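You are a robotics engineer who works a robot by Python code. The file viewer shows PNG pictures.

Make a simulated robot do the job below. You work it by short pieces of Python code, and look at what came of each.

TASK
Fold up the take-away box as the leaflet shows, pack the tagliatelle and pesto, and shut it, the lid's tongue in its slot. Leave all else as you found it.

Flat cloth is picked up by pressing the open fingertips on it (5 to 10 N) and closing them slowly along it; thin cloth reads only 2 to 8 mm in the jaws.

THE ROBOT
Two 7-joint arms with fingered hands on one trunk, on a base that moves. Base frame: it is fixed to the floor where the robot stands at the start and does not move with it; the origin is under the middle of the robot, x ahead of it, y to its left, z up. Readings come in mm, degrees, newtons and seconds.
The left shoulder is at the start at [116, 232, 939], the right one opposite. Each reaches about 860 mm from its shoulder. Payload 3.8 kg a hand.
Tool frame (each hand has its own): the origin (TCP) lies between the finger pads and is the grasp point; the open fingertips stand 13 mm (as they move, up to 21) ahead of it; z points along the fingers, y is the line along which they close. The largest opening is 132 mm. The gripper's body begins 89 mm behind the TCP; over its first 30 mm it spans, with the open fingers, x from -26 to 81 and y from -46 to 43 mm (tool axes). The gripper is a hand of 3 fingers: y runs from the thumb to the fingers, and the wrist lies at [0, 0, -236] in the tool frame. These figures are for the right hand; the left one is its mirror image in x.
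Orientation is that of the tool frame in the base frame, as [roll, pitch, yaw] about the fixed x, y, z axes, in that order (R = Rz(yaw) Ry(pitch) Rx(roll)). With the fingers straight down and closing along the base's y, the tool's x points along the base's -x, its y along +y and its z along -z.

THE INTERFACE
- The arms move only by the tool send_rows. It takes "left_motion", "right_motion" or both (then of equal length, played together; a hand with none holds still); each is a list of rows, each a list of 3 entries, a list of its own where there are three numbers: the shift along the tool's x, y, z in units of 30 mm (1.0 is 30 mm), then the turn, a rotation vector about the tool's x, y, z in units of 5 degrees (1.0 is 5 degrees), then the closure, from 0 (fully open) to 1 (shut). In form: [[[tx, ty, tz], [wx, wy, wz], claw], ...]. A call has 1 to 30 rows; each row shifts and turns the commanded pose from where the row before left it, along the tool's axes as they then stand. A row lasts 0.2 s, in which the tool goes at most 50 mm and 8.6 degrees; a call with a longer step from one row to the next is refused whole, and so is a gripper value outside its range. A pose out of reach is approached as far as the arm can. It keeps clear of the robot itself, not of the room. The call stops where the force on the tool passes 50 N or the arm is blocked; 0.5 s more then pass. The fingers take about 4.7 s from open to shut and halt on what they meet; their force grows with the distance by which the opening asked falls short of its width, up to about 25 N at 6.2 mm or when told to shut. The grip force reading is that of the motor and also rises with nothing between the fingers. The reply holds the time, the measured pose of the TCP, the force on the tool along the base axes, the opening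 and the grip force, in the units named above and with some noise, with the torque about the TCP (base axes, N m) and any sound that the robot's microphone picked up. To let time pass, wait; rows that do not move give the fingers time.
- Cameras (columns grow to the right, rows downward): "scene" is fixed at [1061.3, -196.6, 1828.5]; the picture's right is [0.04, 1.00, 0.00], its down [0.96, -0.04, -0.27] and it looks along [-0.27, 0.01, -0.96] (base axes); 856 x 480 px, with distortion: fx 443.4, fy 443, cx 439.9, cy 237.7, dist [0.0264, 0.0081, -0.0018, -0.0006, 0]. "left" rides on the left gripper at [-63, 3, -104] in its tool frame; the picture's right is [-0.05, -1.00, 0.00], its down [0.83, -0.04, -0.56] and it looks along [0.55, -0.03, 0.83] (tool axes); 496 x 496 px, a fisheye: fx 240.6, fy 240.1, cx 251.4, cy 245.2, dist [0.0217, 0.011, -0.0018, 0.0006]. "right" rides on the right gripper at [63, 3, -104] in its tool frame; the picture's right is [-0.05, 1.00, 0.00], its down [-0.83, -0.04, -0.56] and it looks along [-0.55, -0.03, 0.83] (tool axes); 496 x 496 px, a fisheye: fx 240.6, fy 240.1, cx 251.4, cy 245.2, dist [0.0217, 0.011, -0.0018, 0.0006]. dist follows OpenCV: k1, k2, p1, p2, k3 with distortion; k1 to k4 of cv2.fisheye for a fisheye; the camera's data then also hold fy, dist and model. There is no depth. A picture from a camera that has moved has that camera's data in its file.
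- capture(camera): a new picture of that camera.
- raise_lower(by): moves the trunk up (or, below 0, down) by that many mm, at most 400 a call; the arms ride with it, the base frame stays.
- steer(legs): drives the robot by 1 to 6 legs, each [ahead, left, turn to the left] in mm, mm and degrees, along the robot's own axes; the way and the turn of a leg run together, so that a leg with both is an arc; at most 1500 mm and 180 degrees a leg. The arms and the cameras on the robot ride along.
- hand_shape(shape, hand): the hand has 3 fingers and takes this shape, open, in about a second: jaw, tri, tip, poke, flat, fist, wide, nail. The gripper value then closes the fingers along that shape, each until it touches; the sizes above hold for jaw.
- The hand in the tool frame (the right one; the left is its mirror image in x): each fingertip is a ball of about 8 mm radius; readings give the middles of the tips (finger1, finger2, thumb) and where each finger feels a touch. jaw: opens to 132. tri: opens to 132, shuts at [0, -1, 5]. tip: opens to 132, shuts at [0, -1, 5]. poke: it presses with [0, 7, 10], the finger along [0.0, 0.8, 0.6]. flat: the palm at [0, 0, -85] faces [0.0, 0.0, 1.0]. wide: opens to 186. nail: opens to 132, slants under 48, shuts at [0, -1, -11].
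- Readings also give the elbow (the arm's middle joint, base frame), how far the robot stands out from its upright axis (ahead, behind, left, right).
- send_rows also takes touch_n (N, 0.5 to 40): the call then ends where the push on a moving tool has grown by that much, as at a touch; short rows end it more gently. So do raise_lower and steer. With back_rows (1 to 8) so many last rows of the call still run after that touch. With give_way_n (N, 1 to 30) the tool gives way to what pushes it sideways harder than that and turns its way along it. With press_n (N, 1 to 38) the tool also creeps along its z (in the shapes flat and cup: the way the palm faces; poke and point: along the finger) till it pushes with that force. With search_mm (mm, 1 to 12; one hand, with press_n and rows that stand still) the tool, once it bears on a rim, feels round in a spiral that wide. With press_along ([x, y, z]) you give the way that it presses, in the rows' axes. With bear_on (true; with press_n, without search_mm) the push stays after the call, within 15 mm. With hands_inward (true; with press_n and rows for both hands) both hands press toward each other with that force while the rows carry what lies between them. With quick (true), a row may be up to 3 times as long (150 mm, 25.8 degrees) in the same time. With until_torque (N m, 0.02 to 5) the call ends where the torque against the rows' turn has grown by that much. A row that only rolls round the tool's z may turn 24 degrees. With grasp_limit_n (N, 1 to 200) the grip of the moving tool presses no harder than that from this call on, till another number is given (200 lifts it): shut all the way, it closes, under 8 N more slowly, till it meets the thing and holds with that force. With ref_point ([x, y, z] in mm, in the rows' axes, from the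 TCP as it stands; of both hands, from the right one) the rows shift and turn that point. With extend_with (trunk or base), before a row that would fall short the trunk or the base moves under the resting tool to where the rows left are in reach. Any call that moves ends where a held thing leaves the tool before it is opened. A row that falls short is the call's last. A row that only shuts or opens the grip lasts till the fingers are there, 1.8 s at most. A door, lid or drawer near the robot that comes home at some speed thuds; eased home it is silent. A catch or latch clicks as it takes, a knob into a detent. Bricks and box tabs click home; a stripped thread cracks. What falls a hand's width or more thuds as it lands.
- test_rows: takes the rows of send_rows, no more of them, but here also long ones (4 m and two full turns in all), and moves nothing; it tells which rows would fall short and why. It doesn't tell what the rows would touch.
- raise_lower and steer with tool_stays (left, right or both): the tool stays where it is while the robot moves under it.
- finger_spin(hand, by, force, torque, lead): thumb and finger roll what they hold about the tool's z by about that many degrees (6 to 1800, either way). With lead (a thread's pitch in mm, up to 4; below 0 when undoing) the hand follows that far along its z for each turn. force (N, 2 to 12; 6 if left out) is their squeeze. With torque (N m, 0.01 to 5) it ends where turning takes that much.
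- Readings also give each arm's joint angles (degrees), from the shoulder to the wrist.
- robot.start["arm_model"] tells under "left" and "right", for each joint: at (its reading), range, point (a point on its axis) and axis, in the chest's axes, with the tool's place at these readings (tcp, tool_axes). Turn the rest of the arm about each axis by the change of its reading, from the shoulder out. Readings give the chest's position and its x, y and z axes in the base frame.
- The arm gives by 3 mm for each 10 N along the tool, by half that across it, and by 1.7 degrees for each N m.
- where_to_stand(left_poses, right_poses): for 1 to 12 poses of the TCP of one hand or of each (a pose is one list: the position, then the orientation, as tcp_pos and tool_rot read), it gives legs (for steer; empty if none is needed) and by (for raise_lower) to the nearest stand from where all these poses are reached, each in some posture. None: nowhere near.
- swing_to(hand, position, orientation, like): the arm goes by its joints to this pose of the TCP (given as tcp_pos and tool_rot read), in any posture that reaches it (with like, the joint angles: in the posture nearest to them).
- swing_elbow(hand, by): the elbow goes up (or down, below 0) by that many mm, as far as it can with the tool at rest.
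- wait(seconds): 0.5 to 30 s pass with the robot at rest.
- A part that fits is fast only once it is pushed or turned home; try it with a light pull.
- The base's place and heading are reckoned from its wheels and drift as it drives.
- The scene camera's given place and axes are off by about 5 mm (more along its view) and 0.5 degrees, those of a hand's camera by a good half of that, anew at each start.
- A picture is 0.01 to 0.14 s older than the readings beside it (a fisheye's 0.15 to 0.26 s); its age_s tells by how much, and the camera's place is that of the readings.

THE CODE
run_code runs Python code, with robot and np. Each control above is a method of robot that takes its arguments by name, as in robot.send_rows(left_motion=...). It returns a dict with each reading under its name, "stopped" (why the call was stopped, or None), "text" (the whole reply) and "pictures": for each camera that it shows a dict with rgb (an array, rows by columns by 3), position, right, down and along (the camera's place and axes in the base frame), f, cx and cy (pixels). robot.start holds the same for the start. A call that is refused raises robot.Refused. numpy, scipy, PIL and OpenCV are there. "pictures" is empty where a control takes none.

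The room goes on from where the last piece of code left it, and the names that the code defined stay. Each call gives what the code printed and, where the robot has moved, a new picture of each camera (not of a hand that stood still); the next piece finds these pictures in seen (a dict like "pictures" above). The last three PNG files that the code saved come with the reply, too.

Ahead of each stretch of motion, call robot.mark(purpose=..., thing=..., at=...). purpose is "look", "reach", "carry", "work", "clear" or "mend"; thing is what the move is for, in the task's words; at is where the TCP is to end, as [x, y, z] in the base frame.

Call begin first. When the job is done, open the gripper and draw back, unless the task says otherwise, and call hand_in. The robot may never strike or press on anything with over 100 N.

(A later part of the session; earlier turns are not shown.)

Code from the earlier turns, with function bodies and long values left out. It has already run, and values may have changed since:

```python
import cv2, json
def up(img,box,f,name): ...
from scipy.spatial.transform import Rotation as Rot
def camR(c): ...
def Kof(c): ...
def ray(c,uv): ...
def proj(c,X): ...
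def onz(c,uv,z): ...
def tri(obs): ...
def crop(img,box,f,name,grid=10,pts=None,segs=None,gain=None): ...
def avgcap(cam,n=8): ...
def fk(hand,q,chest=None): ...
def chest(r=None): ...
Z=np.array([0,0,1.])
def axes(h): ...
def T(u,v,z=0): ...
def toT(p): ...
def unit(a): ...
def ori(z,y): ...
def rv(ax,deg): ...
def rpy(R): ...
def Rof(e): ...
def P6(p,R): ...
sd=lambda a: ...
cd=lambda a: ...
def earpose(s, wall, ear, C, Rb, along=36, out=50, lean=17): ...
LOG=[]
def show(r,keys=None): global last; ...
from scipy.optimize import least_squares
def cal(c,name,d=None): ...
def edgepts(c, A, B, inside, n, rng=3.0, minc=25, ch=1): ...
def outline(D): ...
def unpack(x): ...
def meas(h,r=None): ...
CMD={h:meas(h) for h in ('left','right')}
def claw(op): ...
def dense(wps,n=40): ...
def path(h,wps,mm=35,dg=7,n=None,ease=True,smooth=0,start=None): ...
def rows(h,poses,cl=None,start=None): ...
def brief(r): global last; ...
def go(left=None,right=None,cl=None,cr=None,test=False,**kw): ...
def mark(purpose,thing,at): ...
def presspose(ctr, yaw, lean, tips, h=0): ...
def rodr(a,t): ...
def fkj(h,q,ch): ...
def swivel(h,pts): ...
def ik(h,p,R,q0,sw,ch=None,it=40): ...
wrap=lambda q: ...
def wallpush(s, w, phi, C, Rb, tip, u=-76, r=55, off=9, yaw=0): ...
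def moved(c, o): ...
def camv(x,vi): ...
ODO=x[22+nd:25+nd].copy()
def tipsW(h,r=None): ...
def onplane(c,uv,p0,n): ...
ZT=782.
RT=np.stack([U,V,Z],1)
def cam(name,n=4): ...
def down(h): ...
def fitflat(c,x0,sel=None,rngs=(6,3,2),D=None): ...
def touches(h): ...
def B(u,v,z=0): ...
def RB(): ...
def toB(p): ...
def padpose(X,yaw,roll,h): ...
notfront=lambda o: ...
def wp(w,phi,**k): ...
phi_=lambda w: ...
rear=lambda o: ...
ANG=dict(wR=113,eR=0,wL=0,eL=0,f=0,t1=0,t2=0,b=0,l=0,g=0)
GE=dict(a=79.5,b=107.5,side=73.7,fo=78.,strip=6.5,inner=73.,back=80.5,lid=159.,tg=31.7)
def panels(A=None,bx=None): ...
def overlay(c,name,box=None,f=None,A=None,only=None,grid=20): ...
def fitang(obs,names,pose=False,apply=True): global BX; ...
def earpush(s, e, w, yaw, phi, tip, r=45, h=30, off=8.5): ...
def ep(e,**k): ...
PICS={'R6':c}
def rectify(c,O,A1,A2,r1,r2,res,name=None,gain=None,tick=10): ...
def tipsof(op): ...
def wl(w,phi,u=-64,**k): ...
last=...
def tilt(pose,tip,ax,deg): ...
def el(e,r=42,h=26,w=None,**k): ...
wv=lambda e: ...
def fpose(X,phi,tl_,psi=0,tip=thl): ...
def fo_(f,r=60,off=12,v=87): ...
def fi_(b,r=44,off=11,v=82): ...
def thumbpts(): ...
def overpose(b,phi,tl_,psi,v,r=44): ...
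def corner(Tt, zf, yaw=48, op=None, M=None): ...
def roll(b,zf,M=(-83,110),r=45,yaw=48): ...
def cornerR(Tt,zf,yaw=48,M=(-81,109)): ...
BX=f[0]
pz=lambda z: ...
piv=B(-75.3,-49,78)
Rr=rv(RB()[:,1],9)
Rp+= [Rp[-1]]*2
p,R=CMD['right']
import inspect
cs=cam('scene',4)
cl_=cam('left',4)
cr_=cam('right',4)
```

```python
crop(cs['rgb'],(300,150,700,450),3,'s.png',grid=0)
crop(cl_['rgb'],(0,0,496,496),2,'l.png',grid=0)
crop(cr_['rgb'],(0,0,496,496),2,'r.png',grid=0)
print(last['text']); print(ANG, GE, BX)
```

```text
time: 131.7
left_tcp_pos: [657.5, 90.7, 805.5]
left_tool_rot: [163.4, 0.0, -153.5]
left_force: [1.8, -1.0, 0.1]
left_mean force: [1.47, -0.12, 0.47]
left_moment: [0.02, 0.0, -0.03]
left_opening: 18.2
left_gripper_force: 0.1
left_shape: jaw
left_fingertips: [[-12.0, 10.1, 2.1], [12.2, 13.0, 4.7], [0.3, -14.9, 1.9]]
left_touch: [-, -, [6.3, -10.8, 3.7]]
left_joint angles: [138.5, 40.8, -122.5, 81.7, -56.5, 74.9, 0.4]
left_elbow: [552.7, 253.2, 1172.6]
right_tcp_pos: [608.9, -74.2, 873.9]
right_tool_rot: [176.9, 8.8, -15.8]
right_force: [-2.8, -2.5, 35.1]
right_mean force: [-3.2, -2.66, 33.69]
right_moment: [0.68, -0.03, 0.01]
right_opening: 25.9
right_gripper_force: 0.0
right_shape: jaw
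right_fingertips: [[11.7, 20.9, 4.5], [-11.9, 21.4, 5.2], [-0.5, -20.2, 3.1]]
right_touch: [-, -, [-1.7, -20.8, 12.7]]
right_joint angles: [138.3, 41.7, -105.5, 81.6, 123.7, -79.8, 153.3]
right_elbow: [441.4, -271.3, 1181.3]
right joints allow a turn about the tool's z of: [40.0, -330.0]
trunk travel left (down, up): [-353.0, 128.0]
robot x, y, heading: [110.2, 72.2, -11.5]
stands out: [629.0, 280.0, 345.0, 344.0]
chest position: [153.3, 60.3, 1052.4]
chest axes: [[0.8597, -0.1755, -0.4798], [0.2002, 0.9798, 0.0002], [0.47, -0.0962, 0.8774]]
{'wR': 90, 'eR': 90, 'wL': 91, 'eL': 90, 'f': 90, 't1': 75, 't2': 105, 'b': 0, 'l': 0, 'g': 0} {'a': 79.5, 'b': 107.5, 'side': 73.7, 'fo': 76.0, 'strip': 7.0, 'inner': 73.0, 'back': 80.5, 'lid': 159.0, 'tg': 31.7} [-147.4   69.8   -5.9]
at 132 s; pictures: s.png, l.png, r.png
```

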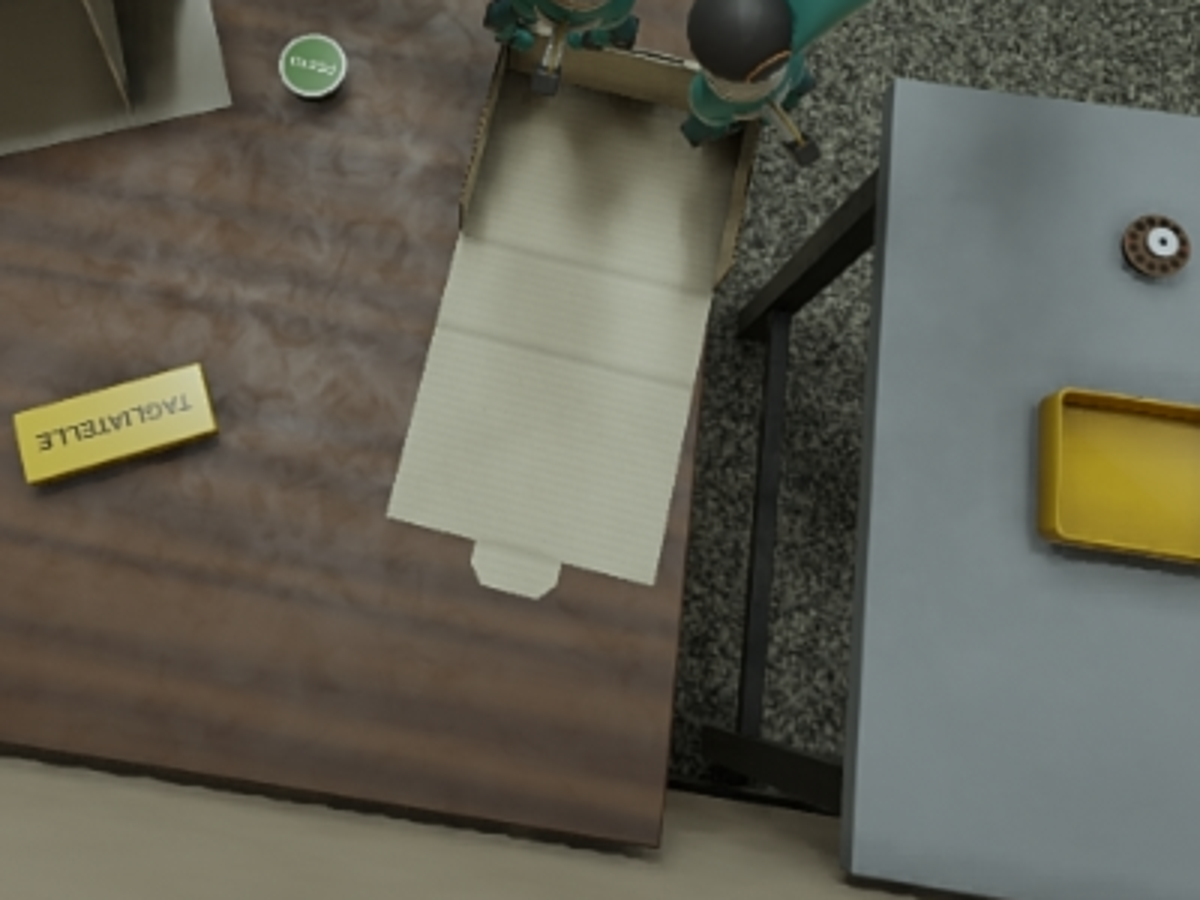

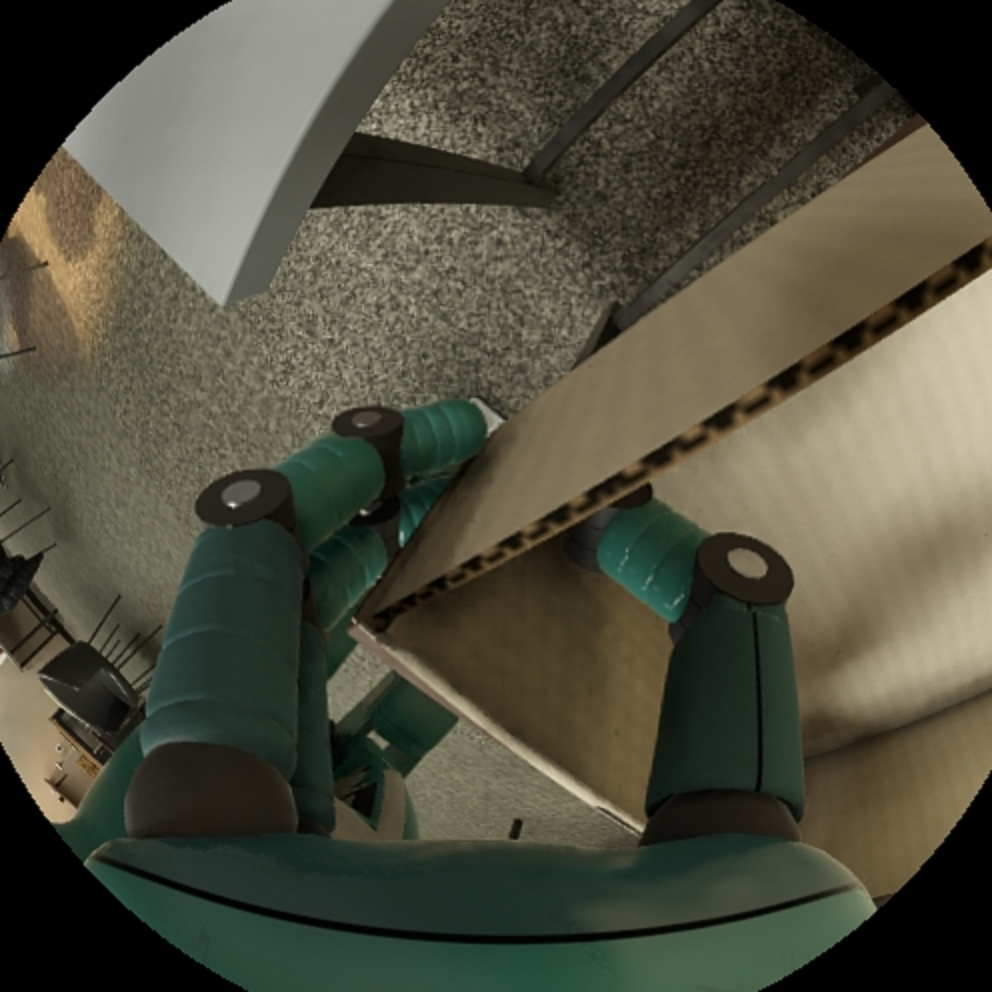

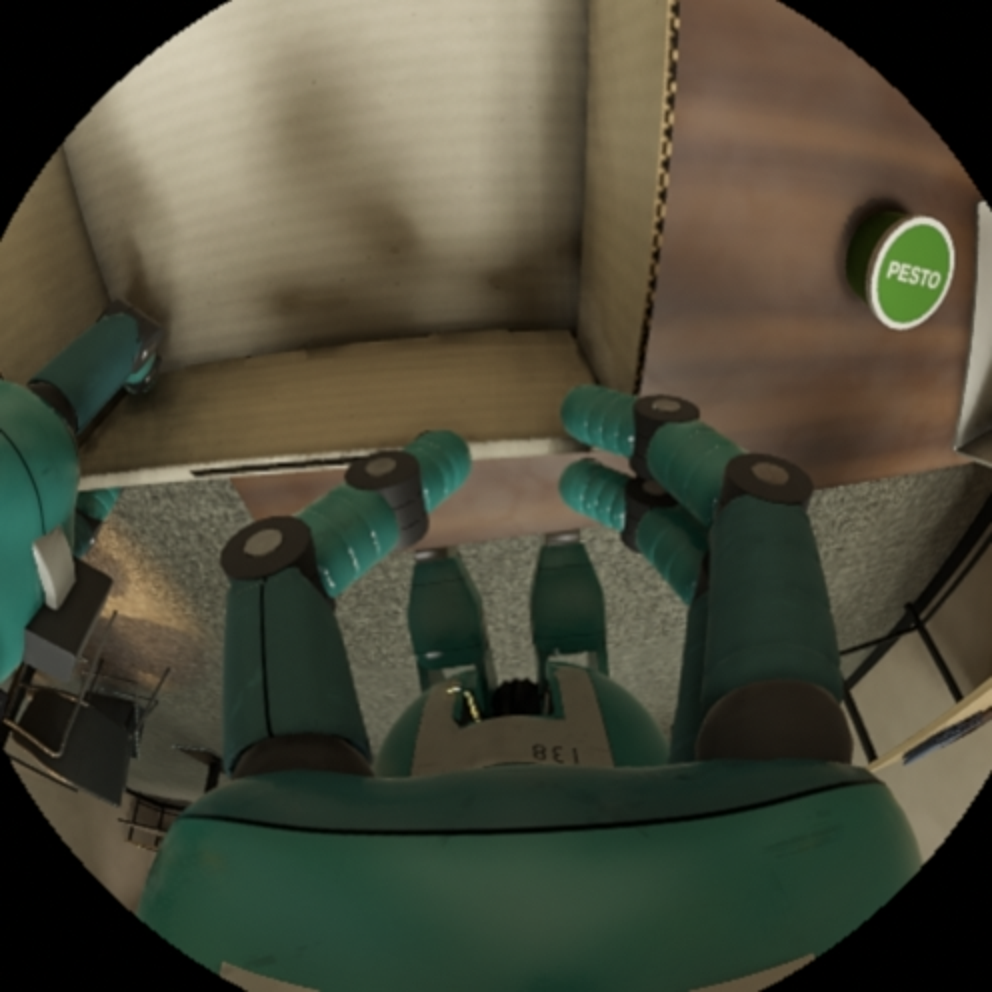

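```python
cr_=cam('right',12)
crop(cr_['rgb'],(60,140,330,260),5,'r.png',grid=20)
print(list(PICS.keys())[-12:])
for l in LOG[-8:]: print(l['time'],l['stopped'],toB(l['left_tcp_pos']),l['left_tool_rot'],l['left_opening'],l['left_gripper_force'],l['left_force'],toB(l['right_tcp_pos']),l['right_force'])
print(toB(tipsW('left')), toB(tipsW('right')))
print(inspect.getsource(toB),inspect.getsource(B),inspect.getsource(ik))
```

```text
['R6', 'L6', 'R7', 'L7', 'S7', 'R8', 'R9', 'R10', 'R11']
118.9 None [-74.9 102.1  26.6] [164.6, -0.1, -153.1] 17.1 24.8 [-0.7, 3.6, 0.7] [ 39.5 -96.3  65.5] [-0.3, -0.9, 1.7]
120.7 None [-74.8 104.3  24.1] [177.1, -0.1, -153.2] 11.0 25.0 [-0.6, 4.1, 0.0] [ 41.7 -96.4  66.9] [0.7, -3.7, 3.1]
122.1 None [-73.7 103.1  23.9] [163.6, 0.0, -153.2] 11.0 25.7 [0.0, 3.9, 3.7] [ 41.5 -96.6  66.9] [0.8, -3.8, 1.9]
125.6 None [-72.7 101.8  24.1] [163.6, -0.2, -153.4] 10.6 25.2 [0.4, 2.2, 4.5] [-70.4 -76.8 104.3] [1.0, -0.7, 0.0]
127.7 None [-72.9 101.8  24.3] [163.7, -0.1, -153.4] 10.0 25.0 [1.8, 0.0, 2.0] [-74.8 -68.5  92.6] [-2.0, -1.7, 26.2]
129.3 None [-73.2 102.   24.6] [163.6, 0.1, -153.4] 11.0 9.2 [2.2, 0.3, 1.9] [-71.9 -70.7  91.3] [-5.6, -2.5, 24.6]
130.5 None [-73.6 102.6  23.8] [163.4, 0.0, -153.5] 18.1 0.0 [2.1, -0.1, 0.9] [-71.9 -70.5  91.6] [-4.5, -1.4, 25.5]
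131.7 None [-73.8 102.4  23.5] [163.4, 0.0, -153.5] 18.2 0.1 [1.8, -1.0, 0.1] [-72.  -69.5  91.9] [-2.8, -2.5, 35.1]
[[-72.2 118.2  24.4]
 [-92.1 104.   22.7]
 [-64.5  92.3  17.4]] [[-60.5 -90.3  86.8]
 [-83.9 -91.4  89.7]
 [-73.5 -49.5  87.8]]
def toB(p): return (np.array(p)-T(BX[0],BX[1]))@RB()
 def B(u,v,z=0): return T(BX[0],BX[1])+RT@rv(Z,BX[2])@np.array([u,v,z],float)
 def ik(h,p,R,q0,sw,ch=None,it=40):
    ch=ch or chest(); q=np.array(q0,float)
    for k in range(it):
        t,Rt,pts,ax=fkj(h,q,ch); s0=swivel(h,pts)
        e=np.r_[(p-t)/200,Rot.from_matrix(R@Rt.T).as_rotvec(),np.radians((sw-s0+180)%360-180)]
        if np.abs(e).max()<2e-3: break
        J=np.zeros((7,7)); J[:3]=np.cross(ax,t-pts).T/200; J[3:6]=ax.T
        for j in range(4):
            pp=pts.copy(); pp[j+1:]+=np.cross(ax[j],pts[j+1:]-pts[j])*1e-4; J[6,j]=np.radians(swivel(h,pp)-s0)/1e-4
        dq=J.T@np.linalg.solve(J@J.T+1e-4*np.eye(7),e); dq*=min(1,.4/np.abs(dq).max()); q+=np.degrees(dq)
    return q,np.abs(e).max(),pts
at 132 s; pictures: r.png
```

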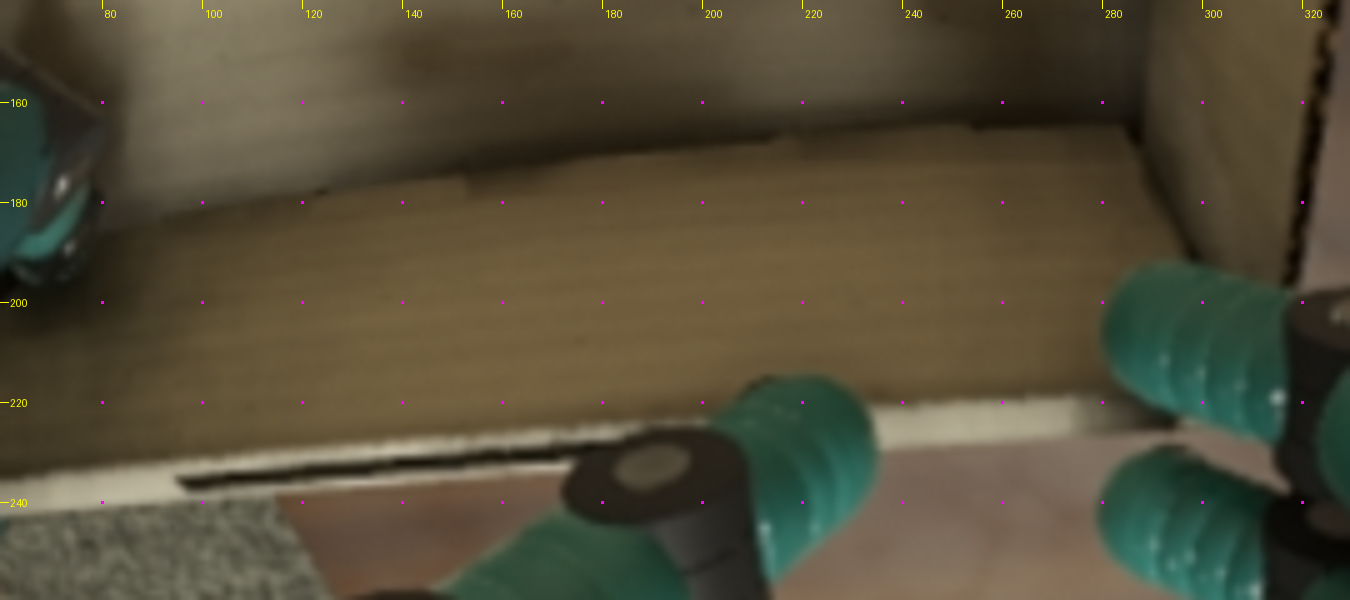

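```python
for l in LOG[-8:]:
    p,R=meas('left',l)
    print(l['time'],toB(tipsW('left',l)).round(1).tolist(),[None if a is None else toB(p+R@a).round(1).tolist() for a in (l.get('left_touch') or [])])
for l in LOG[-4:]:
    p,R=meas('right',l)
    print(l['time'],toB(tipsW('right',l)).round(1).tolist(),[None if a is None else toB(p+R@a).round(1).tolist() for a in (l.get('right_touch') or [])])
print(fitflat(cs,BX,True))
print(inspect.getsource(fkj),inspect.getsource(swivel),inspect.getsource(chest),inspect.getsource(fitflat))
print([ (j['range']) for j in robot.start['arm_model']['left']['joints']] if 'joints' in robot.start['arm_model']['left'] else robot.start['arm_model']['left'])
```

```text
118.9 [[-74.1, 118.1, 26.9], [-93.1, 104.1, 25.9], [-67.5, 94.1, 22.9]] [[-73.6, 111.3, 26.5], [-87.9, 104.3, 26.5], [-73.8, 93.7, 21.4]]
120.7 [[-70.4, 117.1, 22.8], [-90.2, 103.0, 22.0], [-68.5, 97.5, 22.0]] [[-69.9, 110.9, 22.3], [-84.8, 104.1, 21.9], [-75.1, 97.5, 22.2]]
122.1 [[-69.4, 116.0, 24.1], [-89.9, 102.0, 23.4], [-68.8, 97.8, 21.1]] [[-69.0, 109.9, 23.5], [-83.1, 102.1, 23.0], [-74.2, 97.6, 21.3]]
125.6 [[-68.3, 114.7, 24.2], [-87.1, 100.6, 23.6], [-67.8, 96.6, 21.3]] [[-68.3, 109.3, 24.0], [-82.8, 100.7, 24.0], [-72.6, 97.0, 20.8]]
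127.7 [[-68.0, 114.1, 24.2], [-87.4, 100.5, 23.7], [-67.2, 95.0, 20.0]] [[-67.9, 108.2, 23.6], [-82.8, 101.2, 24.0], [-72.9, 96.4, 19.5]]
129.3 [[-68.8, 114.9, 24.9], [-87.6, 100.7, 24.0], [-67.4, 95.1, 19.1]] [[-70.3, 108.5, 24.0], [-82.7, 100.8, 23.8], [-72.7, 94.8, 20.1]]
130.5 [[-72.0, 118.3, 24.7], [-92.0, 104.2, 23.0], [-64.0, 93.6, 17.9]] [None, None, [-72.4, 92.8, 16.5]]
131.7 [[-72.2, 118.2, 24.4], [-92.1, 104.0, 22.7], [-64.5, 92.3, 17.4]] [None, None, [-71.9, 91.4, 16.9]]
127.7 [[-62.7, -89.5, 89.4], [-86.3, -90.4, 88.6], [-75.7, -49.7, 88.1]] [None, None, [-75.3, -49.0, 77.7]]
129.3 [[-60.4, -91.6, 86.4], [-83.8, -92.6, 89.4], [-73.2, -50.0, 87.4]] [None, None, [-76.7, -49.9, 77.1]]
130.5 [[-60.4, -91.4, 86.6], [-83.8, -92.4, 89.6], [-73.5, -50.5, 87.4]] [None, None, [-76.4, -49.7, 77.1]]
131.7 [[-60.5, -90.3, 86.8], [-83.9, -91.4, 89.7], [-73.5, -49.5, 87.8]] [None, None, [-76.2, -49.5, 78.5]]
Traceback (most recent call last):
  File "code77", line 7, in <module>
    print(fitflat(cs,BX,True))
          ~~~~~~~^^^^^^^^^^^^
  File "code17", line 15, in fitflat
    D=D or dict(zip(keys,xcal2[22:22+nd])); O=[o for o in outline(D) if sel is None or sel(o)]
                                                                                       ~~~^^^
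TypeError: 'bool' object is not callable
at 132 s; pictures: none, as the robot has not moved
```

```python
def thumbpose(Tt,R,op): return (B(*Tt)-R@tipsof(op)[2],R)
def sqR(yaw,rock,lean):
    # left hand, y towards outside; rock>0: thumb lower; lean>0: wrist to the left
    y=np.array([-cd(yaw)*cd(rock),sd(yaw)*cd(rock),sd(rock)]); z=unit(-Z+y*y[2]); R=ori(z,y)
    return RB()@rv(y,lean)@R
CMD['left']=meas('left')
print(np.degrees(Rot.from_matrix(sqR(48,16.6,0).T@CMD['left'][1]).magnitude()), (sqR(0,0,8)[:,2])@RB())
keys_=[((-62.5,89,18),48,15,0,24),((-62,86,19),40,12,1,30),((-61.5,78,20),24,6,3,31),((-61.5,58,21),8,0,6,28),((-62.5,40,21),0,-5,8,20)]
wps=[thumbpose(t,sqR(y,r,l),o) for t,y,r,l,o in keys_]
PL=[];OPs=[];st=CMD['left'];o0=18.2
for (w,k,n) in zip(wps,keys_,[2,2,3,3,3]):
    seg=path('left',[w],n=n,ease=False,start=st); PL+=seg; OPs+=list(np.linspace(o0,k[4],n+1)[1:]); st=w;o0=k[4]
for (p,R),o in zip(PL,OPs): print(round(o),toB(tipsof(o)@R.T+p).round(0).tolist())
go(left=PL,cl=[claw(o) for o in OPs],test=True)
am=robot.start['arm_model']['left']; print(am if not isinstance(am,dict) else {k:(v if k!='joints' else [j['range'] for j in v]) for k,v in am.items()})
```

```text
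1.520775271121076 [ 0.  -0.1 -1. ]
21 [[-97.0, 109.0, 26.0], [-79.0, 125.0, 26.0], [-62.0, 90.0, 16.0]]
24 [[-98.0, 111.0, 28.0], [-80.0, 127.0, 28.0], [-62.0, 89.0, 18.0]]
27 [[-102.0, 109.0, 28.0], [-85.0, 126.0, 28.0], [-62.0, 87.0, 18.0]]
30 [[-105.0, 107.0, 28.0], [-90.0, 125.0, 28.0], [-62.0, 86.0, 19.0]]
30 [[-107.0, 100.0, 27.0], [-94.0, 120.0, 26.0], [-62.0, 83.0, 19.0]]
31 [[-109.0, 93.0, 26.0], [-97.0, 114.0, 25.0], [-62.0, 80.0, 20.0]]
31 [[-110.0, 87.0, 25.0], [-101.0, 109.0, 23.0], [-61.0, 78.0, 20.0]]
30 [[-110.0, 75.0, 23.0], [-102.0, 98.0, 22.0], [-61.0, 71.0, 20.0]]
29 [[-109.0, 64.0, 22.0], [-104.0, 87.0, 20.0], [-61.0, 65.0, 21.0]]
28 [[-108.0, 52.0, 21.0], [-105.0, 76.0, 19.0], [-62.0, 58.0, 21.0]]
25 [[-105.0, 44.0, 20.0], [-103.0, 68.0, 17.0], [-62.0, 52.0, 21.0]]
23 [[-103.0, 36.0, 19.0], [-101.0, 60.0, 16.0], [-62.0, 46.0, 21.0]]
20 [[-100.0, 28.0, 18.0], [-99.0, 52.0, 15.0], [-62.0, 40.0, 21.0]]
13 every row is in reach
left fingertips at the last pose, as now bent (base frame): [[625.0, 47.0, 799.0], [615.0, 25.0, 801.0], [645.0, 29.0, 803.0]]
{'at': [146.42, 59.05, -58.54, 100.62, -58.63, 115.16, -4.86], 'range': [[-66.0, 170.0], [-23.0, 147.0], [-147.0, 147.0], [2.0, 144.0], [-164.0, 164.0], [-115.0, 115.0], [-172.0, 172.0]], 'point': [[20.0, 173.9, 0.0], [31.3, 231.9, 35.7], [71.1, 275.8, 112.1], [160.5, 353.7, 306.4], [153.4, 276.4, 369.1], [114.2, 93.9, 447.3], [147.2, 93.9, 403.3]], 'axis': [[0.0, -0.9553, -0.2955], [-0.8331, -0.1635, 0.5284], [-0.4119, -0.4541, -0.79], [0.9033, -0.3176, -0.2884], [0.1937, 0.9018, -0.3862], [0.7971, 0.0848, 0.5979], [-0.6001, 0.0001, 0.8]], 'slides': [False, False, False, False, False, False, False], 'tcp': [256.0, 93.9, 258.2], 'tool_axes': [[-0.8, -0.0001, -0.6001], [0.0, 1.0, -0.0001], [0.6001, -0.0001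, -0.8]]}
at 132 s; pictures: scene
```

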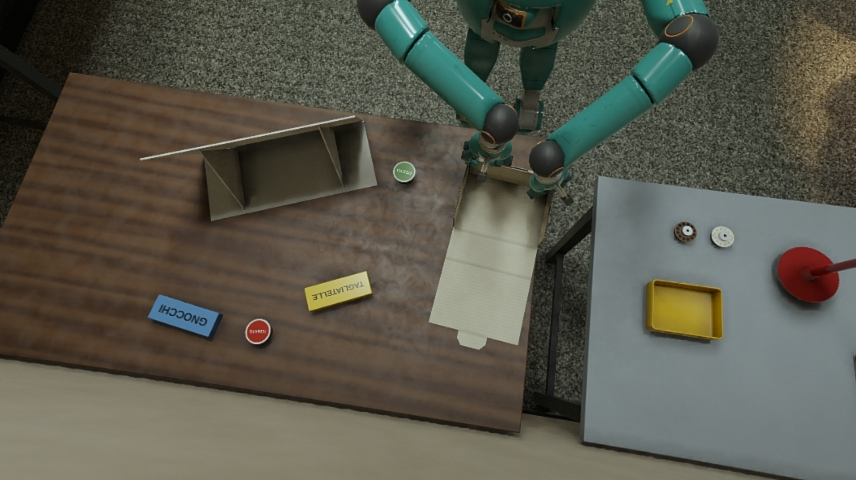

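```python
keys_=[((-62,89,18),48,15,0,26),((-61,86,19),40,12,1,33),((-60,78,20),24,6,3,34),((-58,58,21),8,0,6,29),((-59,40,21.5),0,-5,8,19)]
wps=[thumbpose(t,sqR(y,r,l),o) for t,y,r,l,o in keys_]
PL=[];OPs=[];st=CMD['left'];o0=20
for (w,k,n) in zip(wps,keys_,[2,2,3,3,3]):
    seg=path('left',[w],n=n,ease=False,start=st); PL+=seg; OPs+=list(np.linspace(o0,k[4],n+1)[1:]); st=w;o0=k[4]
print(toB(PL[-1][0]))
PL+=[PL[-1]]*3; OPs+=[0,0,0]
mark('work','take-away box',PL[-1][0])
r=go(left=PL,cl=[claw(o) for o in OPs],grasp_limit_n=200)
def tb(h,l=None):
    l=l or last; p,R=meas(h,l); print(h,'tipsB',toB(tipsW(h,l)).round(1).tolist(),'touchB',[None if a is None else toB(p+R@a).round(1).tolist() for a in (l.get(h+'_touch') or [])])
tb('left');tb('right')
c2=cam('right',10); crop(c2['rgb'],(60,140,330,260),5,'r.png',grid=20)
```

```text
[-78.1  40.6  23.8]
t 136.8 stopped: None ["left joints allow a turn about the tool's z of: [230.0, -130.0]", 'heard: click, click'] chest [153.5, 60.2, 1052.5]
  left T [-222.7  116.8   21.8] err [-1.8 -1.4 -2. ] [-0.3  0.3  0.3] F [-4.8 -0.9  0.9] M [0.03, 0.1, -0.04] op 5.0 25.2 
     q [144.5, 49.4, -125.9, 102.4, -62.5, 43.0, 57.1] elbowT [-367.   362.4  423.6] tips [[-11.7, 9.5, 5.3], [11.9, 8.9, 4.6], [0.5, -10.9, 4.3]] {'left_mean force': [-1.5, -0.05, 0.15], 'left_touch': [[-12.2, 4.3, 4.6], [11.3, 3.7, 5.6], [0.4, -4.8, 2.9]], "left joints allow a turn about the tool's z of": [230.0, -130.0]}
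  right T [-224.8    5.7   90.4] err [ 1.3 -2.4 -1.5] [-0.  -0.1 -0.2] F [ 0.1 -4.5 31.4] M [0.6, -0.04, 0.03] op 25.8 0.0 
     q [138.2, 41.6, -105.6, 81.6, 123.6, -79.7, 153.4] elbowT [-350.7 -219.4  396.9] tips [[11.7, 20.9, 4.5], [-11.9, 21.4, 5.2], [-0.1, -20.9, 2.2]] {'right_mean force': [-0.69, -3.72, 30.78], 'right_touch': [None, None, [-1.4, -21.7, 13.7]]}
left tipsB [[-88.7, 49.8, 14.1], [-88.3, 26.5, 18.2], [-68.6, 37.9, 18.5]] touchB [[-83.6, 50.4, 15.1], [-83.1, 27.0, 17.6], [-74.8, 38.2, 19.4]]
right tipsB [[-59.0, -92.6, 85.3], [-82.4, -93.6, 88.2], [-71.4, -51.0, 87.1]] touchB [None, None, [-74.5, -50.9, 75.9]]
at 137 s; pictures: scene, left, r.png
```

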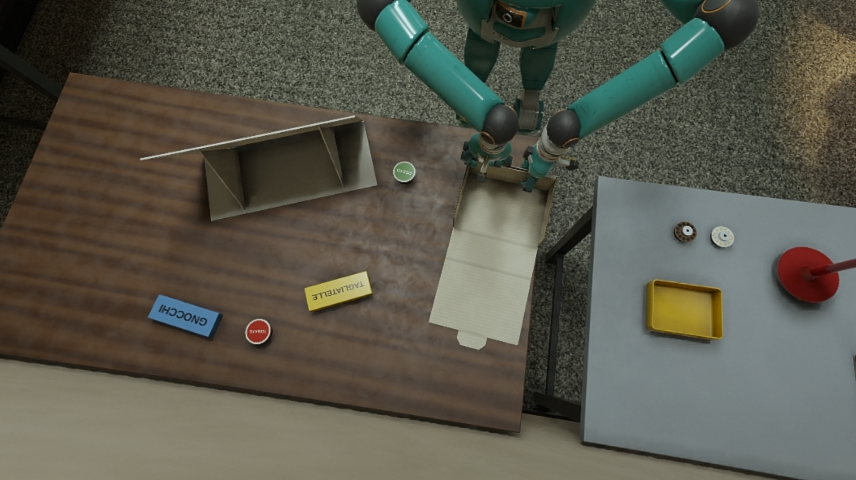

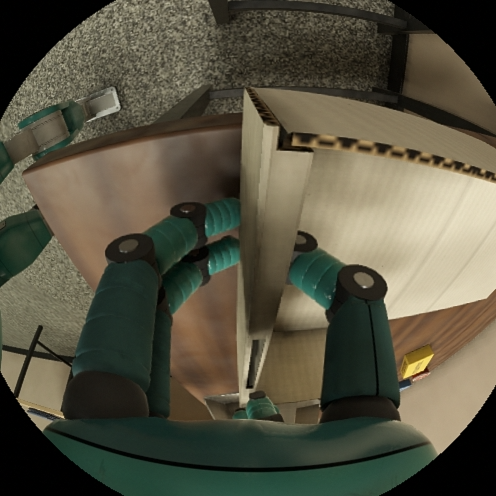

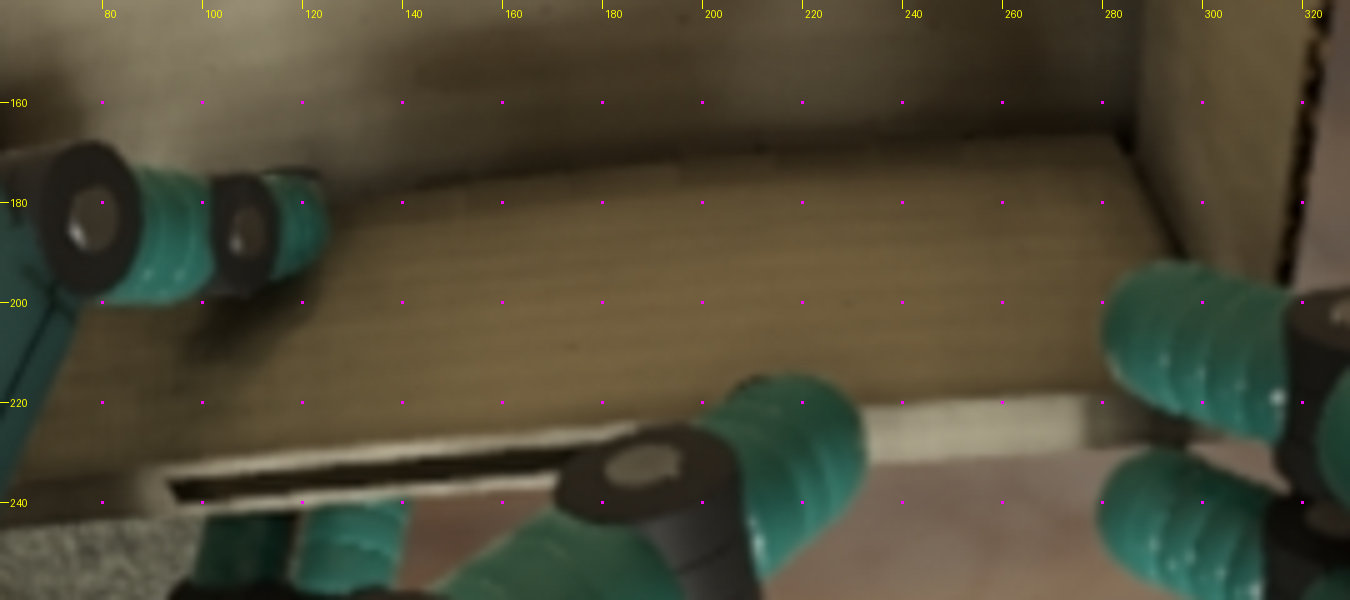

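```python
PICS['R12']=cam('right',14); PICS['L12']=cam('left',10); PICS['S12']=cam('scene',10)
c2=PICS['R12']
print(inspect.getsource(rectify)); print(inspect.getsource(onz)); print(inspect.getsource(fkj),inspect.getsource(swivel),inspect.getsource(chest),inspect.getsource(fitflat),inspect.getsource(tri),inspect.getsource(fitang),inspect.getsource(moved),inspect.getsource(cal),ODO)
print(fitflat(PICS['S12'],BX,rear))
from scipy.ndimage import map_coordinates
def prof(c,P):
    q=proj(c,P); g=c['rgb'].astype(float).mean(2); return map_coordinates(g,[q[:,1],q[:,0]],order=1)
us=np.arange(-90,-64,.5)
for v in (-10,10,25,-68):
    print(v,dict(zip(us.tolist(),prof(c2,np.array([B(u,v,76) for u in us])).round().astype(int).tolist())))
crop(PICS['L12']['rgb'],(180,60,360,440),3,'l.png',grid=20)
crop(c2['rgb'],(405,90,496,180),10,'r.png',grid=10)
```

```text
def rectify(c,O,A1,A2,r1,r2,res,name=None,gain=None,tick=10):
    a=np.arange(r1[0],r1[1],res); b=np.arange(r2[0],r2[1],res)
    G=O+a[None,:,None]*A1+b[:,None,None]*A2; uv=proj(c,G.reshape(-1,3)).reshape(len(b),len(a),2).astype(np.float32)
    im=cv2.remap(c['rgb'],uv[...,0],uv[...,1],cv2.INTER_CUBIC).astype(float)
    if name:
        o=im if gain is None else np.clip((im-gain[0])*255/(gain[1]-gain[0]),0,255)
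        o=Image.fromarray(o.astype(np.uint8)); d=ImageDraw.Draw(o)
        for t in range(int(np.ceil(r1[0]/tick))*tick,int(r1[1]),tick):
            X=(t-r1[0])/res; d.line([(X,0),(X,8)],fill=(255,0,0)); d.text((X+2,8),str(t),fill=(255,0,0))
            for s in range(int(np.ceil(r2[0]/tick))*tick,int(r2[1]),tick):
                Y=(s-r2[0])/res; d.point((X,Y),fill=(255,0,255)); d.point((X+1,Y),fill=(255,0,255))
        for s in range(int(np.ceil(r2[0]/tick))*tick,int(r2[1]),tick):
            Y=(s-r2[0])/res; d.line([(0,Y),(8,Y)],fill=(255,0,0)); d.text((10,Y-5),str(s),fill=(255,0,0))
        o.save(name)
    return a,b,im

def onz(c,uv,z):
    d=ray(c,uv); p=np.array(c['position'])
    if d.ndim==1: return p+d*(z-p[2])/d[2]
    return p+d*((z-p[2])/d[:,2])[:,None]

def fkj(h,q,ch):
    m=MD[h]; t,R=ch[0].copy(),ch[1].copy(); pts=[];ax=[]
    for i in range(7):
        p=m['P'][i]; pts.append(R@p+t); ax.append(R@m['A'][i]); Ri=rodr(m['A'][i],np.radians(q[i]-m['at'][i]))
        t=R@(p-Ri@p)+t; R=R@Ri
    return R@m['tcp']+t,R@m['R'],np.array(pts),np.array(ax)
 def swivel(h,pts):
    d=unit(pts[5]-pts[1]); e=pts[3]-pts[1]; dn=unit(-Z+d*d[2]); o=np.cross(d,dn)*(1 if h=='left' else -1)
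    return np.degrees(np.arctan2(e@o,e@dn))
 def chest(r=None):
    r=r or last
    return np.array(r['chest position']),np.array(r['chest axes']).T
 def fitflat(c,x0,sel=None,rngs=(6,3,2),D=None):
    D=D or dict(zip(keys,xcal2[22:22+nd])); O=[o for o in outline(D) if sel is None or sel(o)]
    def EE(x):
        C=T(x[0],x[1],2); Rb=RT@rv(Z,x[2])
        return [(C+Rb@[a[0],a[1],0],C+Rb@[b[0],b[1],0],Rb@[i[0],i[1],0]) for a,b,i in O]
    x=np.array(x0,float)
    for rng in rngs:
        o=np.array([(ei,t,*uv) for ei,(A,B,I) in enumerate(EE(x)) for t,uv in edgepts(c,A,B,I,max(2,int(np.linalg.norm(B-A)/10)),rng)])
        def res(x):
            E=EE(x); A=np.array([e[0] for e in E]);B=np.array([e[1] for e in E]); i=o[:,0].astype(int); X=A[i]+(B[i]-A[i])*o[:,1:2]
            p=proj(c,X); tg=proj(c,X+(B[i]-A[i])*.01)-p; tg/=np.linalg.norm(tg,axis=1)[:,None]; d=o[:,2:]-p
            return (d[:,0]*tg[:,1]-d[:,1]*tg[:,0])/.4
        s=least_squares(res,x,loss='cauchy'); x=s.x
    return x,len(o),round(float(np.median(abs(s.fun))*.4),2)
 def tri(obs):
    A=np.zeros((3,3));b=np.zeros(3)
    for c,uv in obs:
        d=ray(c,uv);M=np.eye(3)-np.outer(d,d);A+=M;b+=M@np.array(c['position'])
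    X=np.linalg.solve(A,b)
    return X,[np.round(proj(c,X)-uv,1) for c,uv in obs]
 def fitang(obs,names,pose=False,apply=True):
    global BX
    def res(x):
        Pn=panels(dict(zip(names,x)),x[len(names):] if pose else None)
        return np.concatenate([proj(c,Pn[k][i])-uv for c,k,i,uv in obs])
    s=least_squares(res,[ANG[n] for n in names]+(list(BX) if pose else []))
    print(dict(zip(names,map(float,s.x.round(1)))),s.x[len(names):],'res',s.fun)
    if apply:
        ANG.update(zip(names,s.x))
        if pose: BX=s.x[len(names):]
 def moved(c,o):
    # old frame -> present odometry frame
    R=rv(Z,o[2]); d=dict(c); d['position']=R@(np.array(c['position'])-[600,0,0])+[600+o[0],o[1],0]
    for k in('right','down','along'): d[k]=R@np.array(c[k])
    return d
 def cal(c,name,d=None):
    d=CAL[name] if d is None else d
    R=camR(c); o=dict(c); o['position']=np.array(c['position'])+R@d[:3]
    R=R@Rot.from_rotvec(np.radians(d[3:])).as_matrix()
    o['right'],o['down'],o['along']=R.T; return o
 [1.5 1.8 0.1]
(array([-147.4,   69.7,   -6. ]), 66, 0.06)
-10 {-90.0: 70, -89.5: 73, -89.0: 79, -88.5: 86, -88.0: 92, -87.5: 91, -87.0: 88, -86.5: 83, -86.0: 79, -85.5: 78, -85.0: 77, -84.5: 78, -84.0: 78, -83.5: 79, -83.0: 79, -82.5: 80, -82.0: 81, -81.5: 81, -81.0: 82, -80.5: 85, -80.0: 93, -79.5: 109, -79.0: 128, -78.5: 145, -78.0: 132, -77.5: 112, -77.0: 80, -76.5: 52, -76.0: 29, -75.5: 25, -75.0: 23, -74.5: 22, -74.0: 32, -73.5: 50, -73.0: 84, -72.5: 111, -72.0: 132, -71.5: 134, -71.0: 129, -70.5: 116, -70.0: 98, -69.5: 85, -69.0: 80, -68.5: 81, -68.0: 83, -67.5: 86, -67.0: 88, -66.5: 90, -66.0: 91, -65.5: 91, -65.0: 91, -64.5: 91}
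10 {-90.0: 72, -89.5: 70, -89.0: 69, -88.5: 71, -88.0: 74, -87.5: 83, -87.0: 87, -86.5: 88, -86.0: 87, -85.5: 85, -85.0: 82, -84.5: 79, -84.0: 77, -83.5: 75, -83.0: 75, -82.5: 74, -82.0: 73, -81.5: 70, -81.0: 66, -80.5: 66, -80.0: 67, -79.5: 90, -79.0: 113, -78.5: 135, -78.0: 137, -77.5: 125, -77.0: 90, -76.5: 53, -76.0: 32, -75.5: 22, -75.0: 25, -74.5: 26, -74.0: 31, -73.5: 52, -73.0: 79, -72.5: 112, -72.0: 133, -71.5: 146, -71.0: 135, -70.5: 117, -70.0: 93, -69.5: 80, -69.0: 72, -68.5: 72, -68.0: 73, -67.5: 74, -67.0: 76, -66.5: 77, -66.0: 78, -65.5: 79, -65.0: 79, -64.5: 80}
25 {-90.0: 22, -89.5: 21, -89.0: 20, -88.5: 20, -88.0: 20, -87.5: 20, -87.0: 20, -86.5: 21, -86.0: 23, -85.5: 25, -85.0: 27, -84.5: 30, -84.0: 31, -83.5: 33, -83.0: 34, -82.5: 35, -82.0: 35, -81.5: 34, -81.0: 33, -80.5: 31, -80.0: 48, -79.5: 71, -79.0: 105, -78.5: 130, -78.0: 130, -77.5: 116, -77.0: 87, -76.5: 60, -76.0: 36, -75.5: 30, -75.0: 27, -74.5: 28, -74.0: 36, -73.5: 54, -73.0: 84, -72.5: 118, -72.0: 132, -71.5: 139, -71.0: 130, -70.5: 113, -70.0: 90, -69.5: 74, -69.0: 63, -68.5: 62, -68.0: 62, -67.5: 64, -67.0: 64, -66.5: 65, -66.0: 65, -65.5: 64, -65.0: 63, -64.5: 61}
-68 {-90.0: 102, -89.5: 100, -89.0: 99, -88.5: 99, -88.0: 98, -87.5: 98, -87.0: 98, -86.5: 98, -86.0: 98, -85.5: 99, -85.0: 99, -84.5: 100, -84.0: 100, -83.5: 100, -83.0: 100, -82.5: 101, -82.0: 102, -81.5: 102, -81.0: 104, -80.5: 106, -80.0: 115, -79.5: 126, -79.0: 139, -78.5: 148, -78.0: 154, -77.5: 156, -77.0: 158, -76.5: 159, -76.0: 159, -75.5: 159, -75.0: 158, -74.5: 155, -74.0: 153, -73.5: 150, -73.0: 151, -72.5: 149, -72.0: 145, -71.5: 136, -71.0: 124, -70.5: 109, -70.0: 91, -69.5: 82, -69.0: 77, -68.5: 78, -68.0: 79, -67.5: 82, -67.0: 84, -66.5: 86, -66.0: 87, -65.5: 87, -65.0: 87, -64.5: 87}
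at 137 s; pictures: l.png, r.png
```

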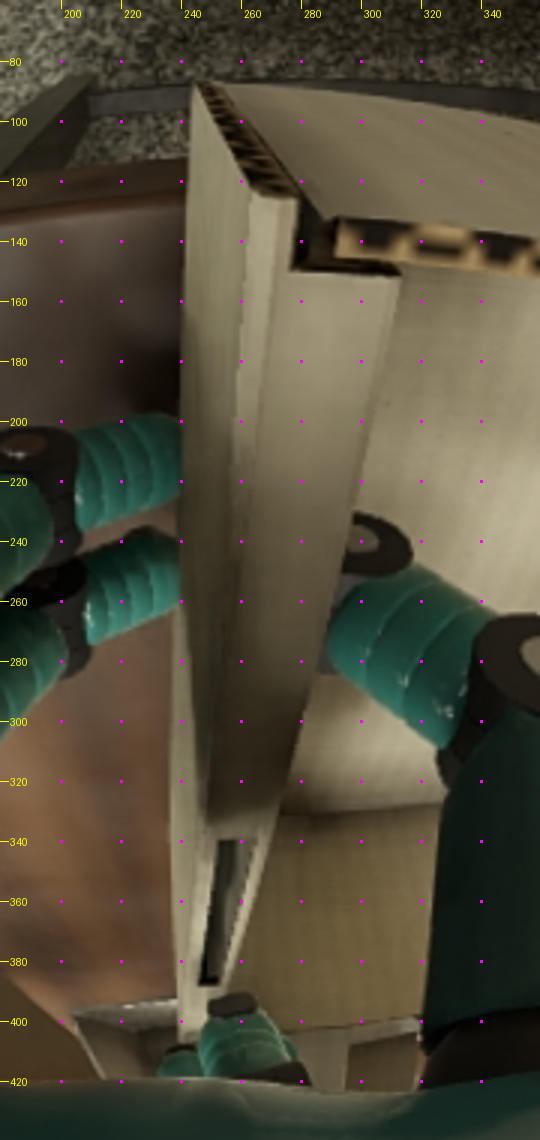

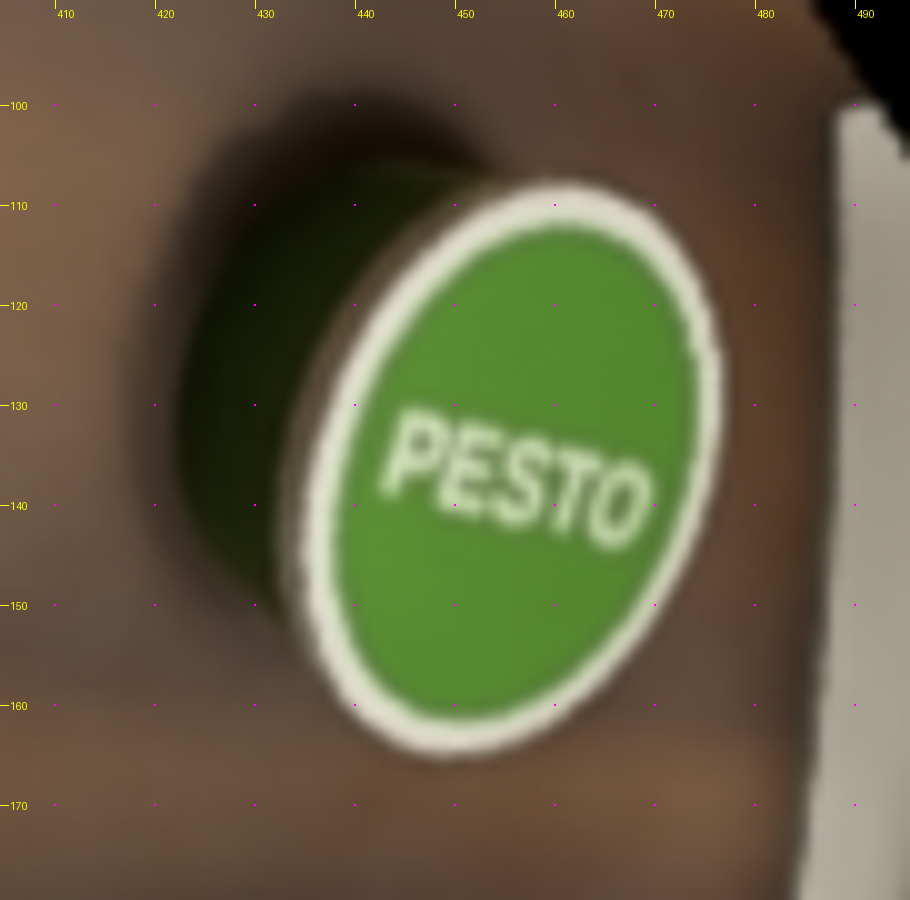

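```python
cS=PICS['S12']; cR=PICS['R12']; cL=PICS['L12']
def greenC(c,box):
    x0,y0,x1,y1=box; a=c['rgb'][y0:y1,x0:x1].astype(float); a=cv2.resize(a,None,fx=6,fy=6,interpolation=cv2.INTER_CUBIC)
    m=((a[...,1]-a[...,0]>18)&(a[...,1]>85)).astype(np.uint8)
    cn=max(cv2.findContours(m,cv2.RETR_EXTERNAL,cv2.CHAIN_APPROX_NONE)[0],key=cv2.contourArea); cn=cv2.convexHull(cn)[:,0]
    return (cn+.5)/6-.5+[x0,y0]
def circ(P):
    s=least_squares(lambda x:np.linalg.norm(P[:,:2]-x[:2],axis=1)-x[2],[*P[:,:2].mean(0),25]); return s.x.round(1),s.fun.std().round(2)
a=greenC(cR,(425,100,485,175)); b=greenC(cS,(388,156,420,188))
for z in (20,25,30,35): print(z,circ(toT(onz(cR,a,ZT+z))),circ(toT(onz(cS,b,ZT+z))))
print('bottom',toT(onz(cR,np.array([[422,132],[425,116],[432,108],[441,105.5],[425,144],[430,150.]]),ZT-1.5)).round(1), circ(toT(onz(cR,np.array([[422,132],[425,116],[432,108],[441,105.5],[425,144],[430,150.]]),ZT-1.5))))
crop(cS['rgb'],(290,255,390,325),10,'s.png',grid=10)
crop(cL['rgb'],(385,330,450,400),12,'l.png',grid=10)
for n_,uv in dict(disc=(685,232),disc2=(722,237),tray1=(651,281),tray2=(646,333),red=(780,272),tomato=(258,331)).items(): print(n_,toT(onz(cS,np.array(uv,float),ZT-45 if n_!='tomato' else ZT+25)))
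```

```text
20 (array([-198.7, -192.5,   25.3]), np.float64(0.05)) (array([-203.2, -188.3,   24.8]), np.float64(0.12))
25 (array([-197. , -186.8,   24.6]), np.float64(0.05)) (array([-201. , -187.5,   24.7]), np.float64(0.12))
30 (array([-195.3, -181. ,   23.8]), np.float64(0.05)) (array([-198.9, -186.7,   24.6]), np.float64(0.12))
35 (array([-193.6, -175.2,   23.1]), np.float64(0.04)) (array([-196.7, -185.9,   24.4]), np.float64(0.12))
bottom [[-202.1 -165.1   -1.5]
 [-186.  -165.4   -1.5]
 [-177.5 -172.8   -1.5]
 [-174.  -184.1   -1.5]
 [-214.6 -172.1   -1.5]
 [-221.1 -180.9   -1.5]] (array([-197.1, -187.9,   24.2]), np.float64(0.75))
disc [-167.3  545.1  -45. ]
disc2 [-167.1  636.4  -45. ]
tray1 [-26.4 462.9 -45. ]
tray2 [103.5 453.4 -45. ]
red [-95.6 772.3 -45. ]
tomato [ 237.7 -447.9   25. ]
at 137 s; pictures: s.png, l.png
```

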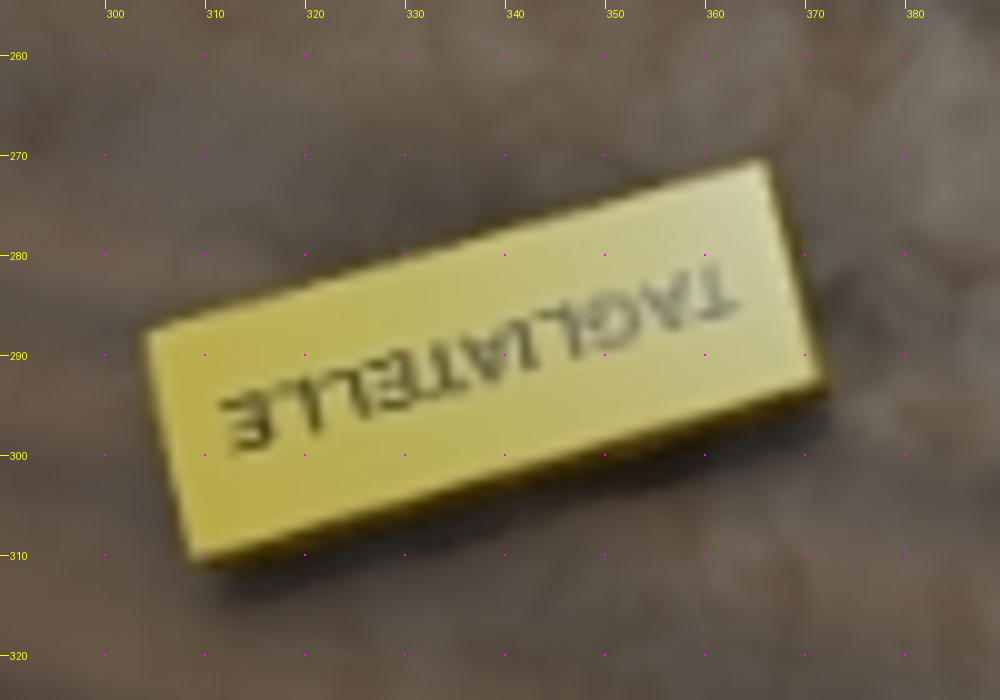

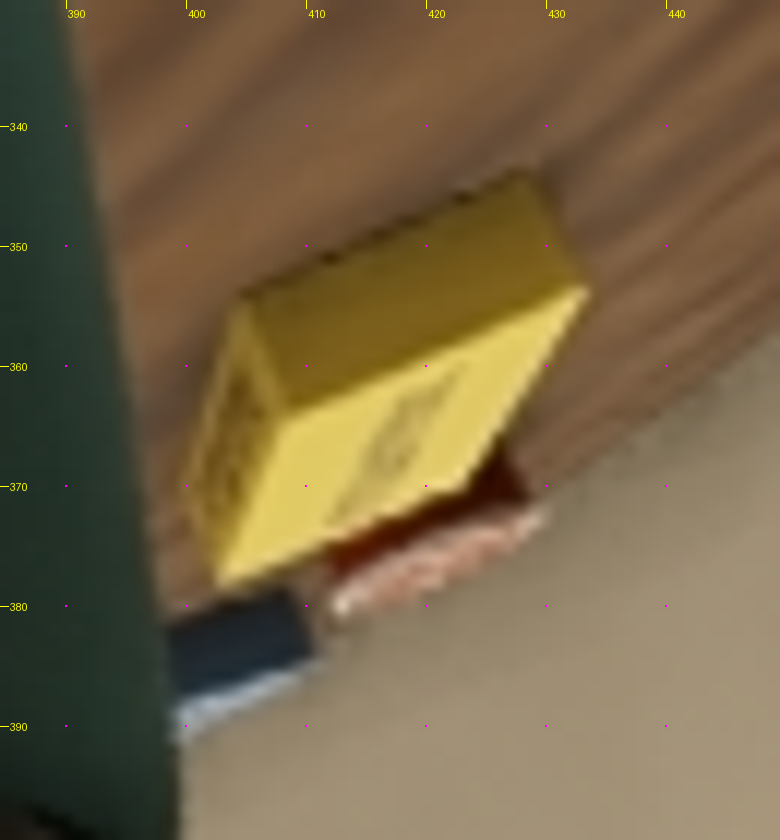

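```python
TC=[]
for s_,l_ in [((366.5,270.2),(408,364.5)),((372,292.6),(433.5,353.5)),((308.4,310.6),(423,370)),((303.6,287.6),(402.5,378.5))]:
    X,e=tri([(cS,np.array(s_)),(cL,np.array(l_))]); print(toT(X),e); TC.append(toT(X))
TC=np.array(TC); print(TC.mean(0), np.linalg.norm(TC-np.roll(TC,1,0),axis=1), np.degrees(np.arctan2(*((TC[0]+TC[1]-TC[2]-TC[3])[[1,0]]))))
for i,l_ in ((0,(404.5,354)),(1,(428.5,343.3))):
    d=ray(cL,np.array(l_))@RT; p=toT(cL['position']); s=np.linalg.norm((TC[i]-p)[:2])/np.linalg.norm(d[:2]); print('bottom',p+d*s)
seen_=set()
for l in LOG:
    k=(round(l['trunk travel left (down, up)'][1]/10))
    if k not in seen_:
        seen_.add(k); x,y,hd=l['robot x, y, heading']; print(l['time'],l['trunk travel left (down, up)'],rv(Z,-hd)@(np.array(l['chest position'])-[x,y,0]),np.degrees(np.arcsin(-l['chest axes'][0][2])),l['stands out'])
for h in ('left','right'):
    t,R,pts,ax=fkj(h,last[h+'_joint angles'],chest()); print(h,swivel(h,pts),toT(pts).round(0).tolist())
print(robot.start['arm_model']['right']['range'])
```

```text
[  62.9 -231.6   26. ] [array([-0.1, -0.2]), array([ 0.2, -0.2])]
[ 113.4 -208.7   26.8] [array([-0.2, -0.3]), array([ 0.3, -0.3])]
[ 175.6 -345.4   27.8] [array([-0.2, -0.4]), array([ 0.3, -0.3])]
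[ 125.1 -368.7   27.3] [array([-0.2, -0.3]), array([ 0.3, -0.2])]
[ 119.2 -288.6   27. ] [150.5  55.4 150.2  55.6] 114.42757381066741
bottom [  63.5 -231.3    3.5]
bottom [ 112.3 -209.6    3.5]
2.1 [-352.0, 129.0] [  49.2   -0.7 1051.4] 28.881520748908294 [517.0, 280.0, 420.0, 548.0]
left 134.7853359242883 [[-680.0, 226.0, 261.0], [-652.0, 284.0, 286.0], [-573.0, 313.0, 333.0], [-370.0, 361.0, 426.0], [-310.0, 297.0, 378.0], [-238.0, 154.0, 255.0], [-235.0, 145.0, 201.0]]
right 121.1707577616734 [[-683.0, -122.0, 261.0], [-655.0, -181.0, 284.0], [-568.0, -200.0, 321.0], [-354.0, -220.0, 398.0], [-284.0, -150.0, 383.0], [-189.0, 18.0, 324.0], [-197.0, 16.0, 269.0]]
[[-66.0, 170.0], [-23.0, 147.0], [-147.0, 147.0], [2.0, 144.0], [-164.0, 164.0], [-115.0, 115.0], [-172.0, 172.0]]
at 137 s; pictures: none, as the robot has not moved
```

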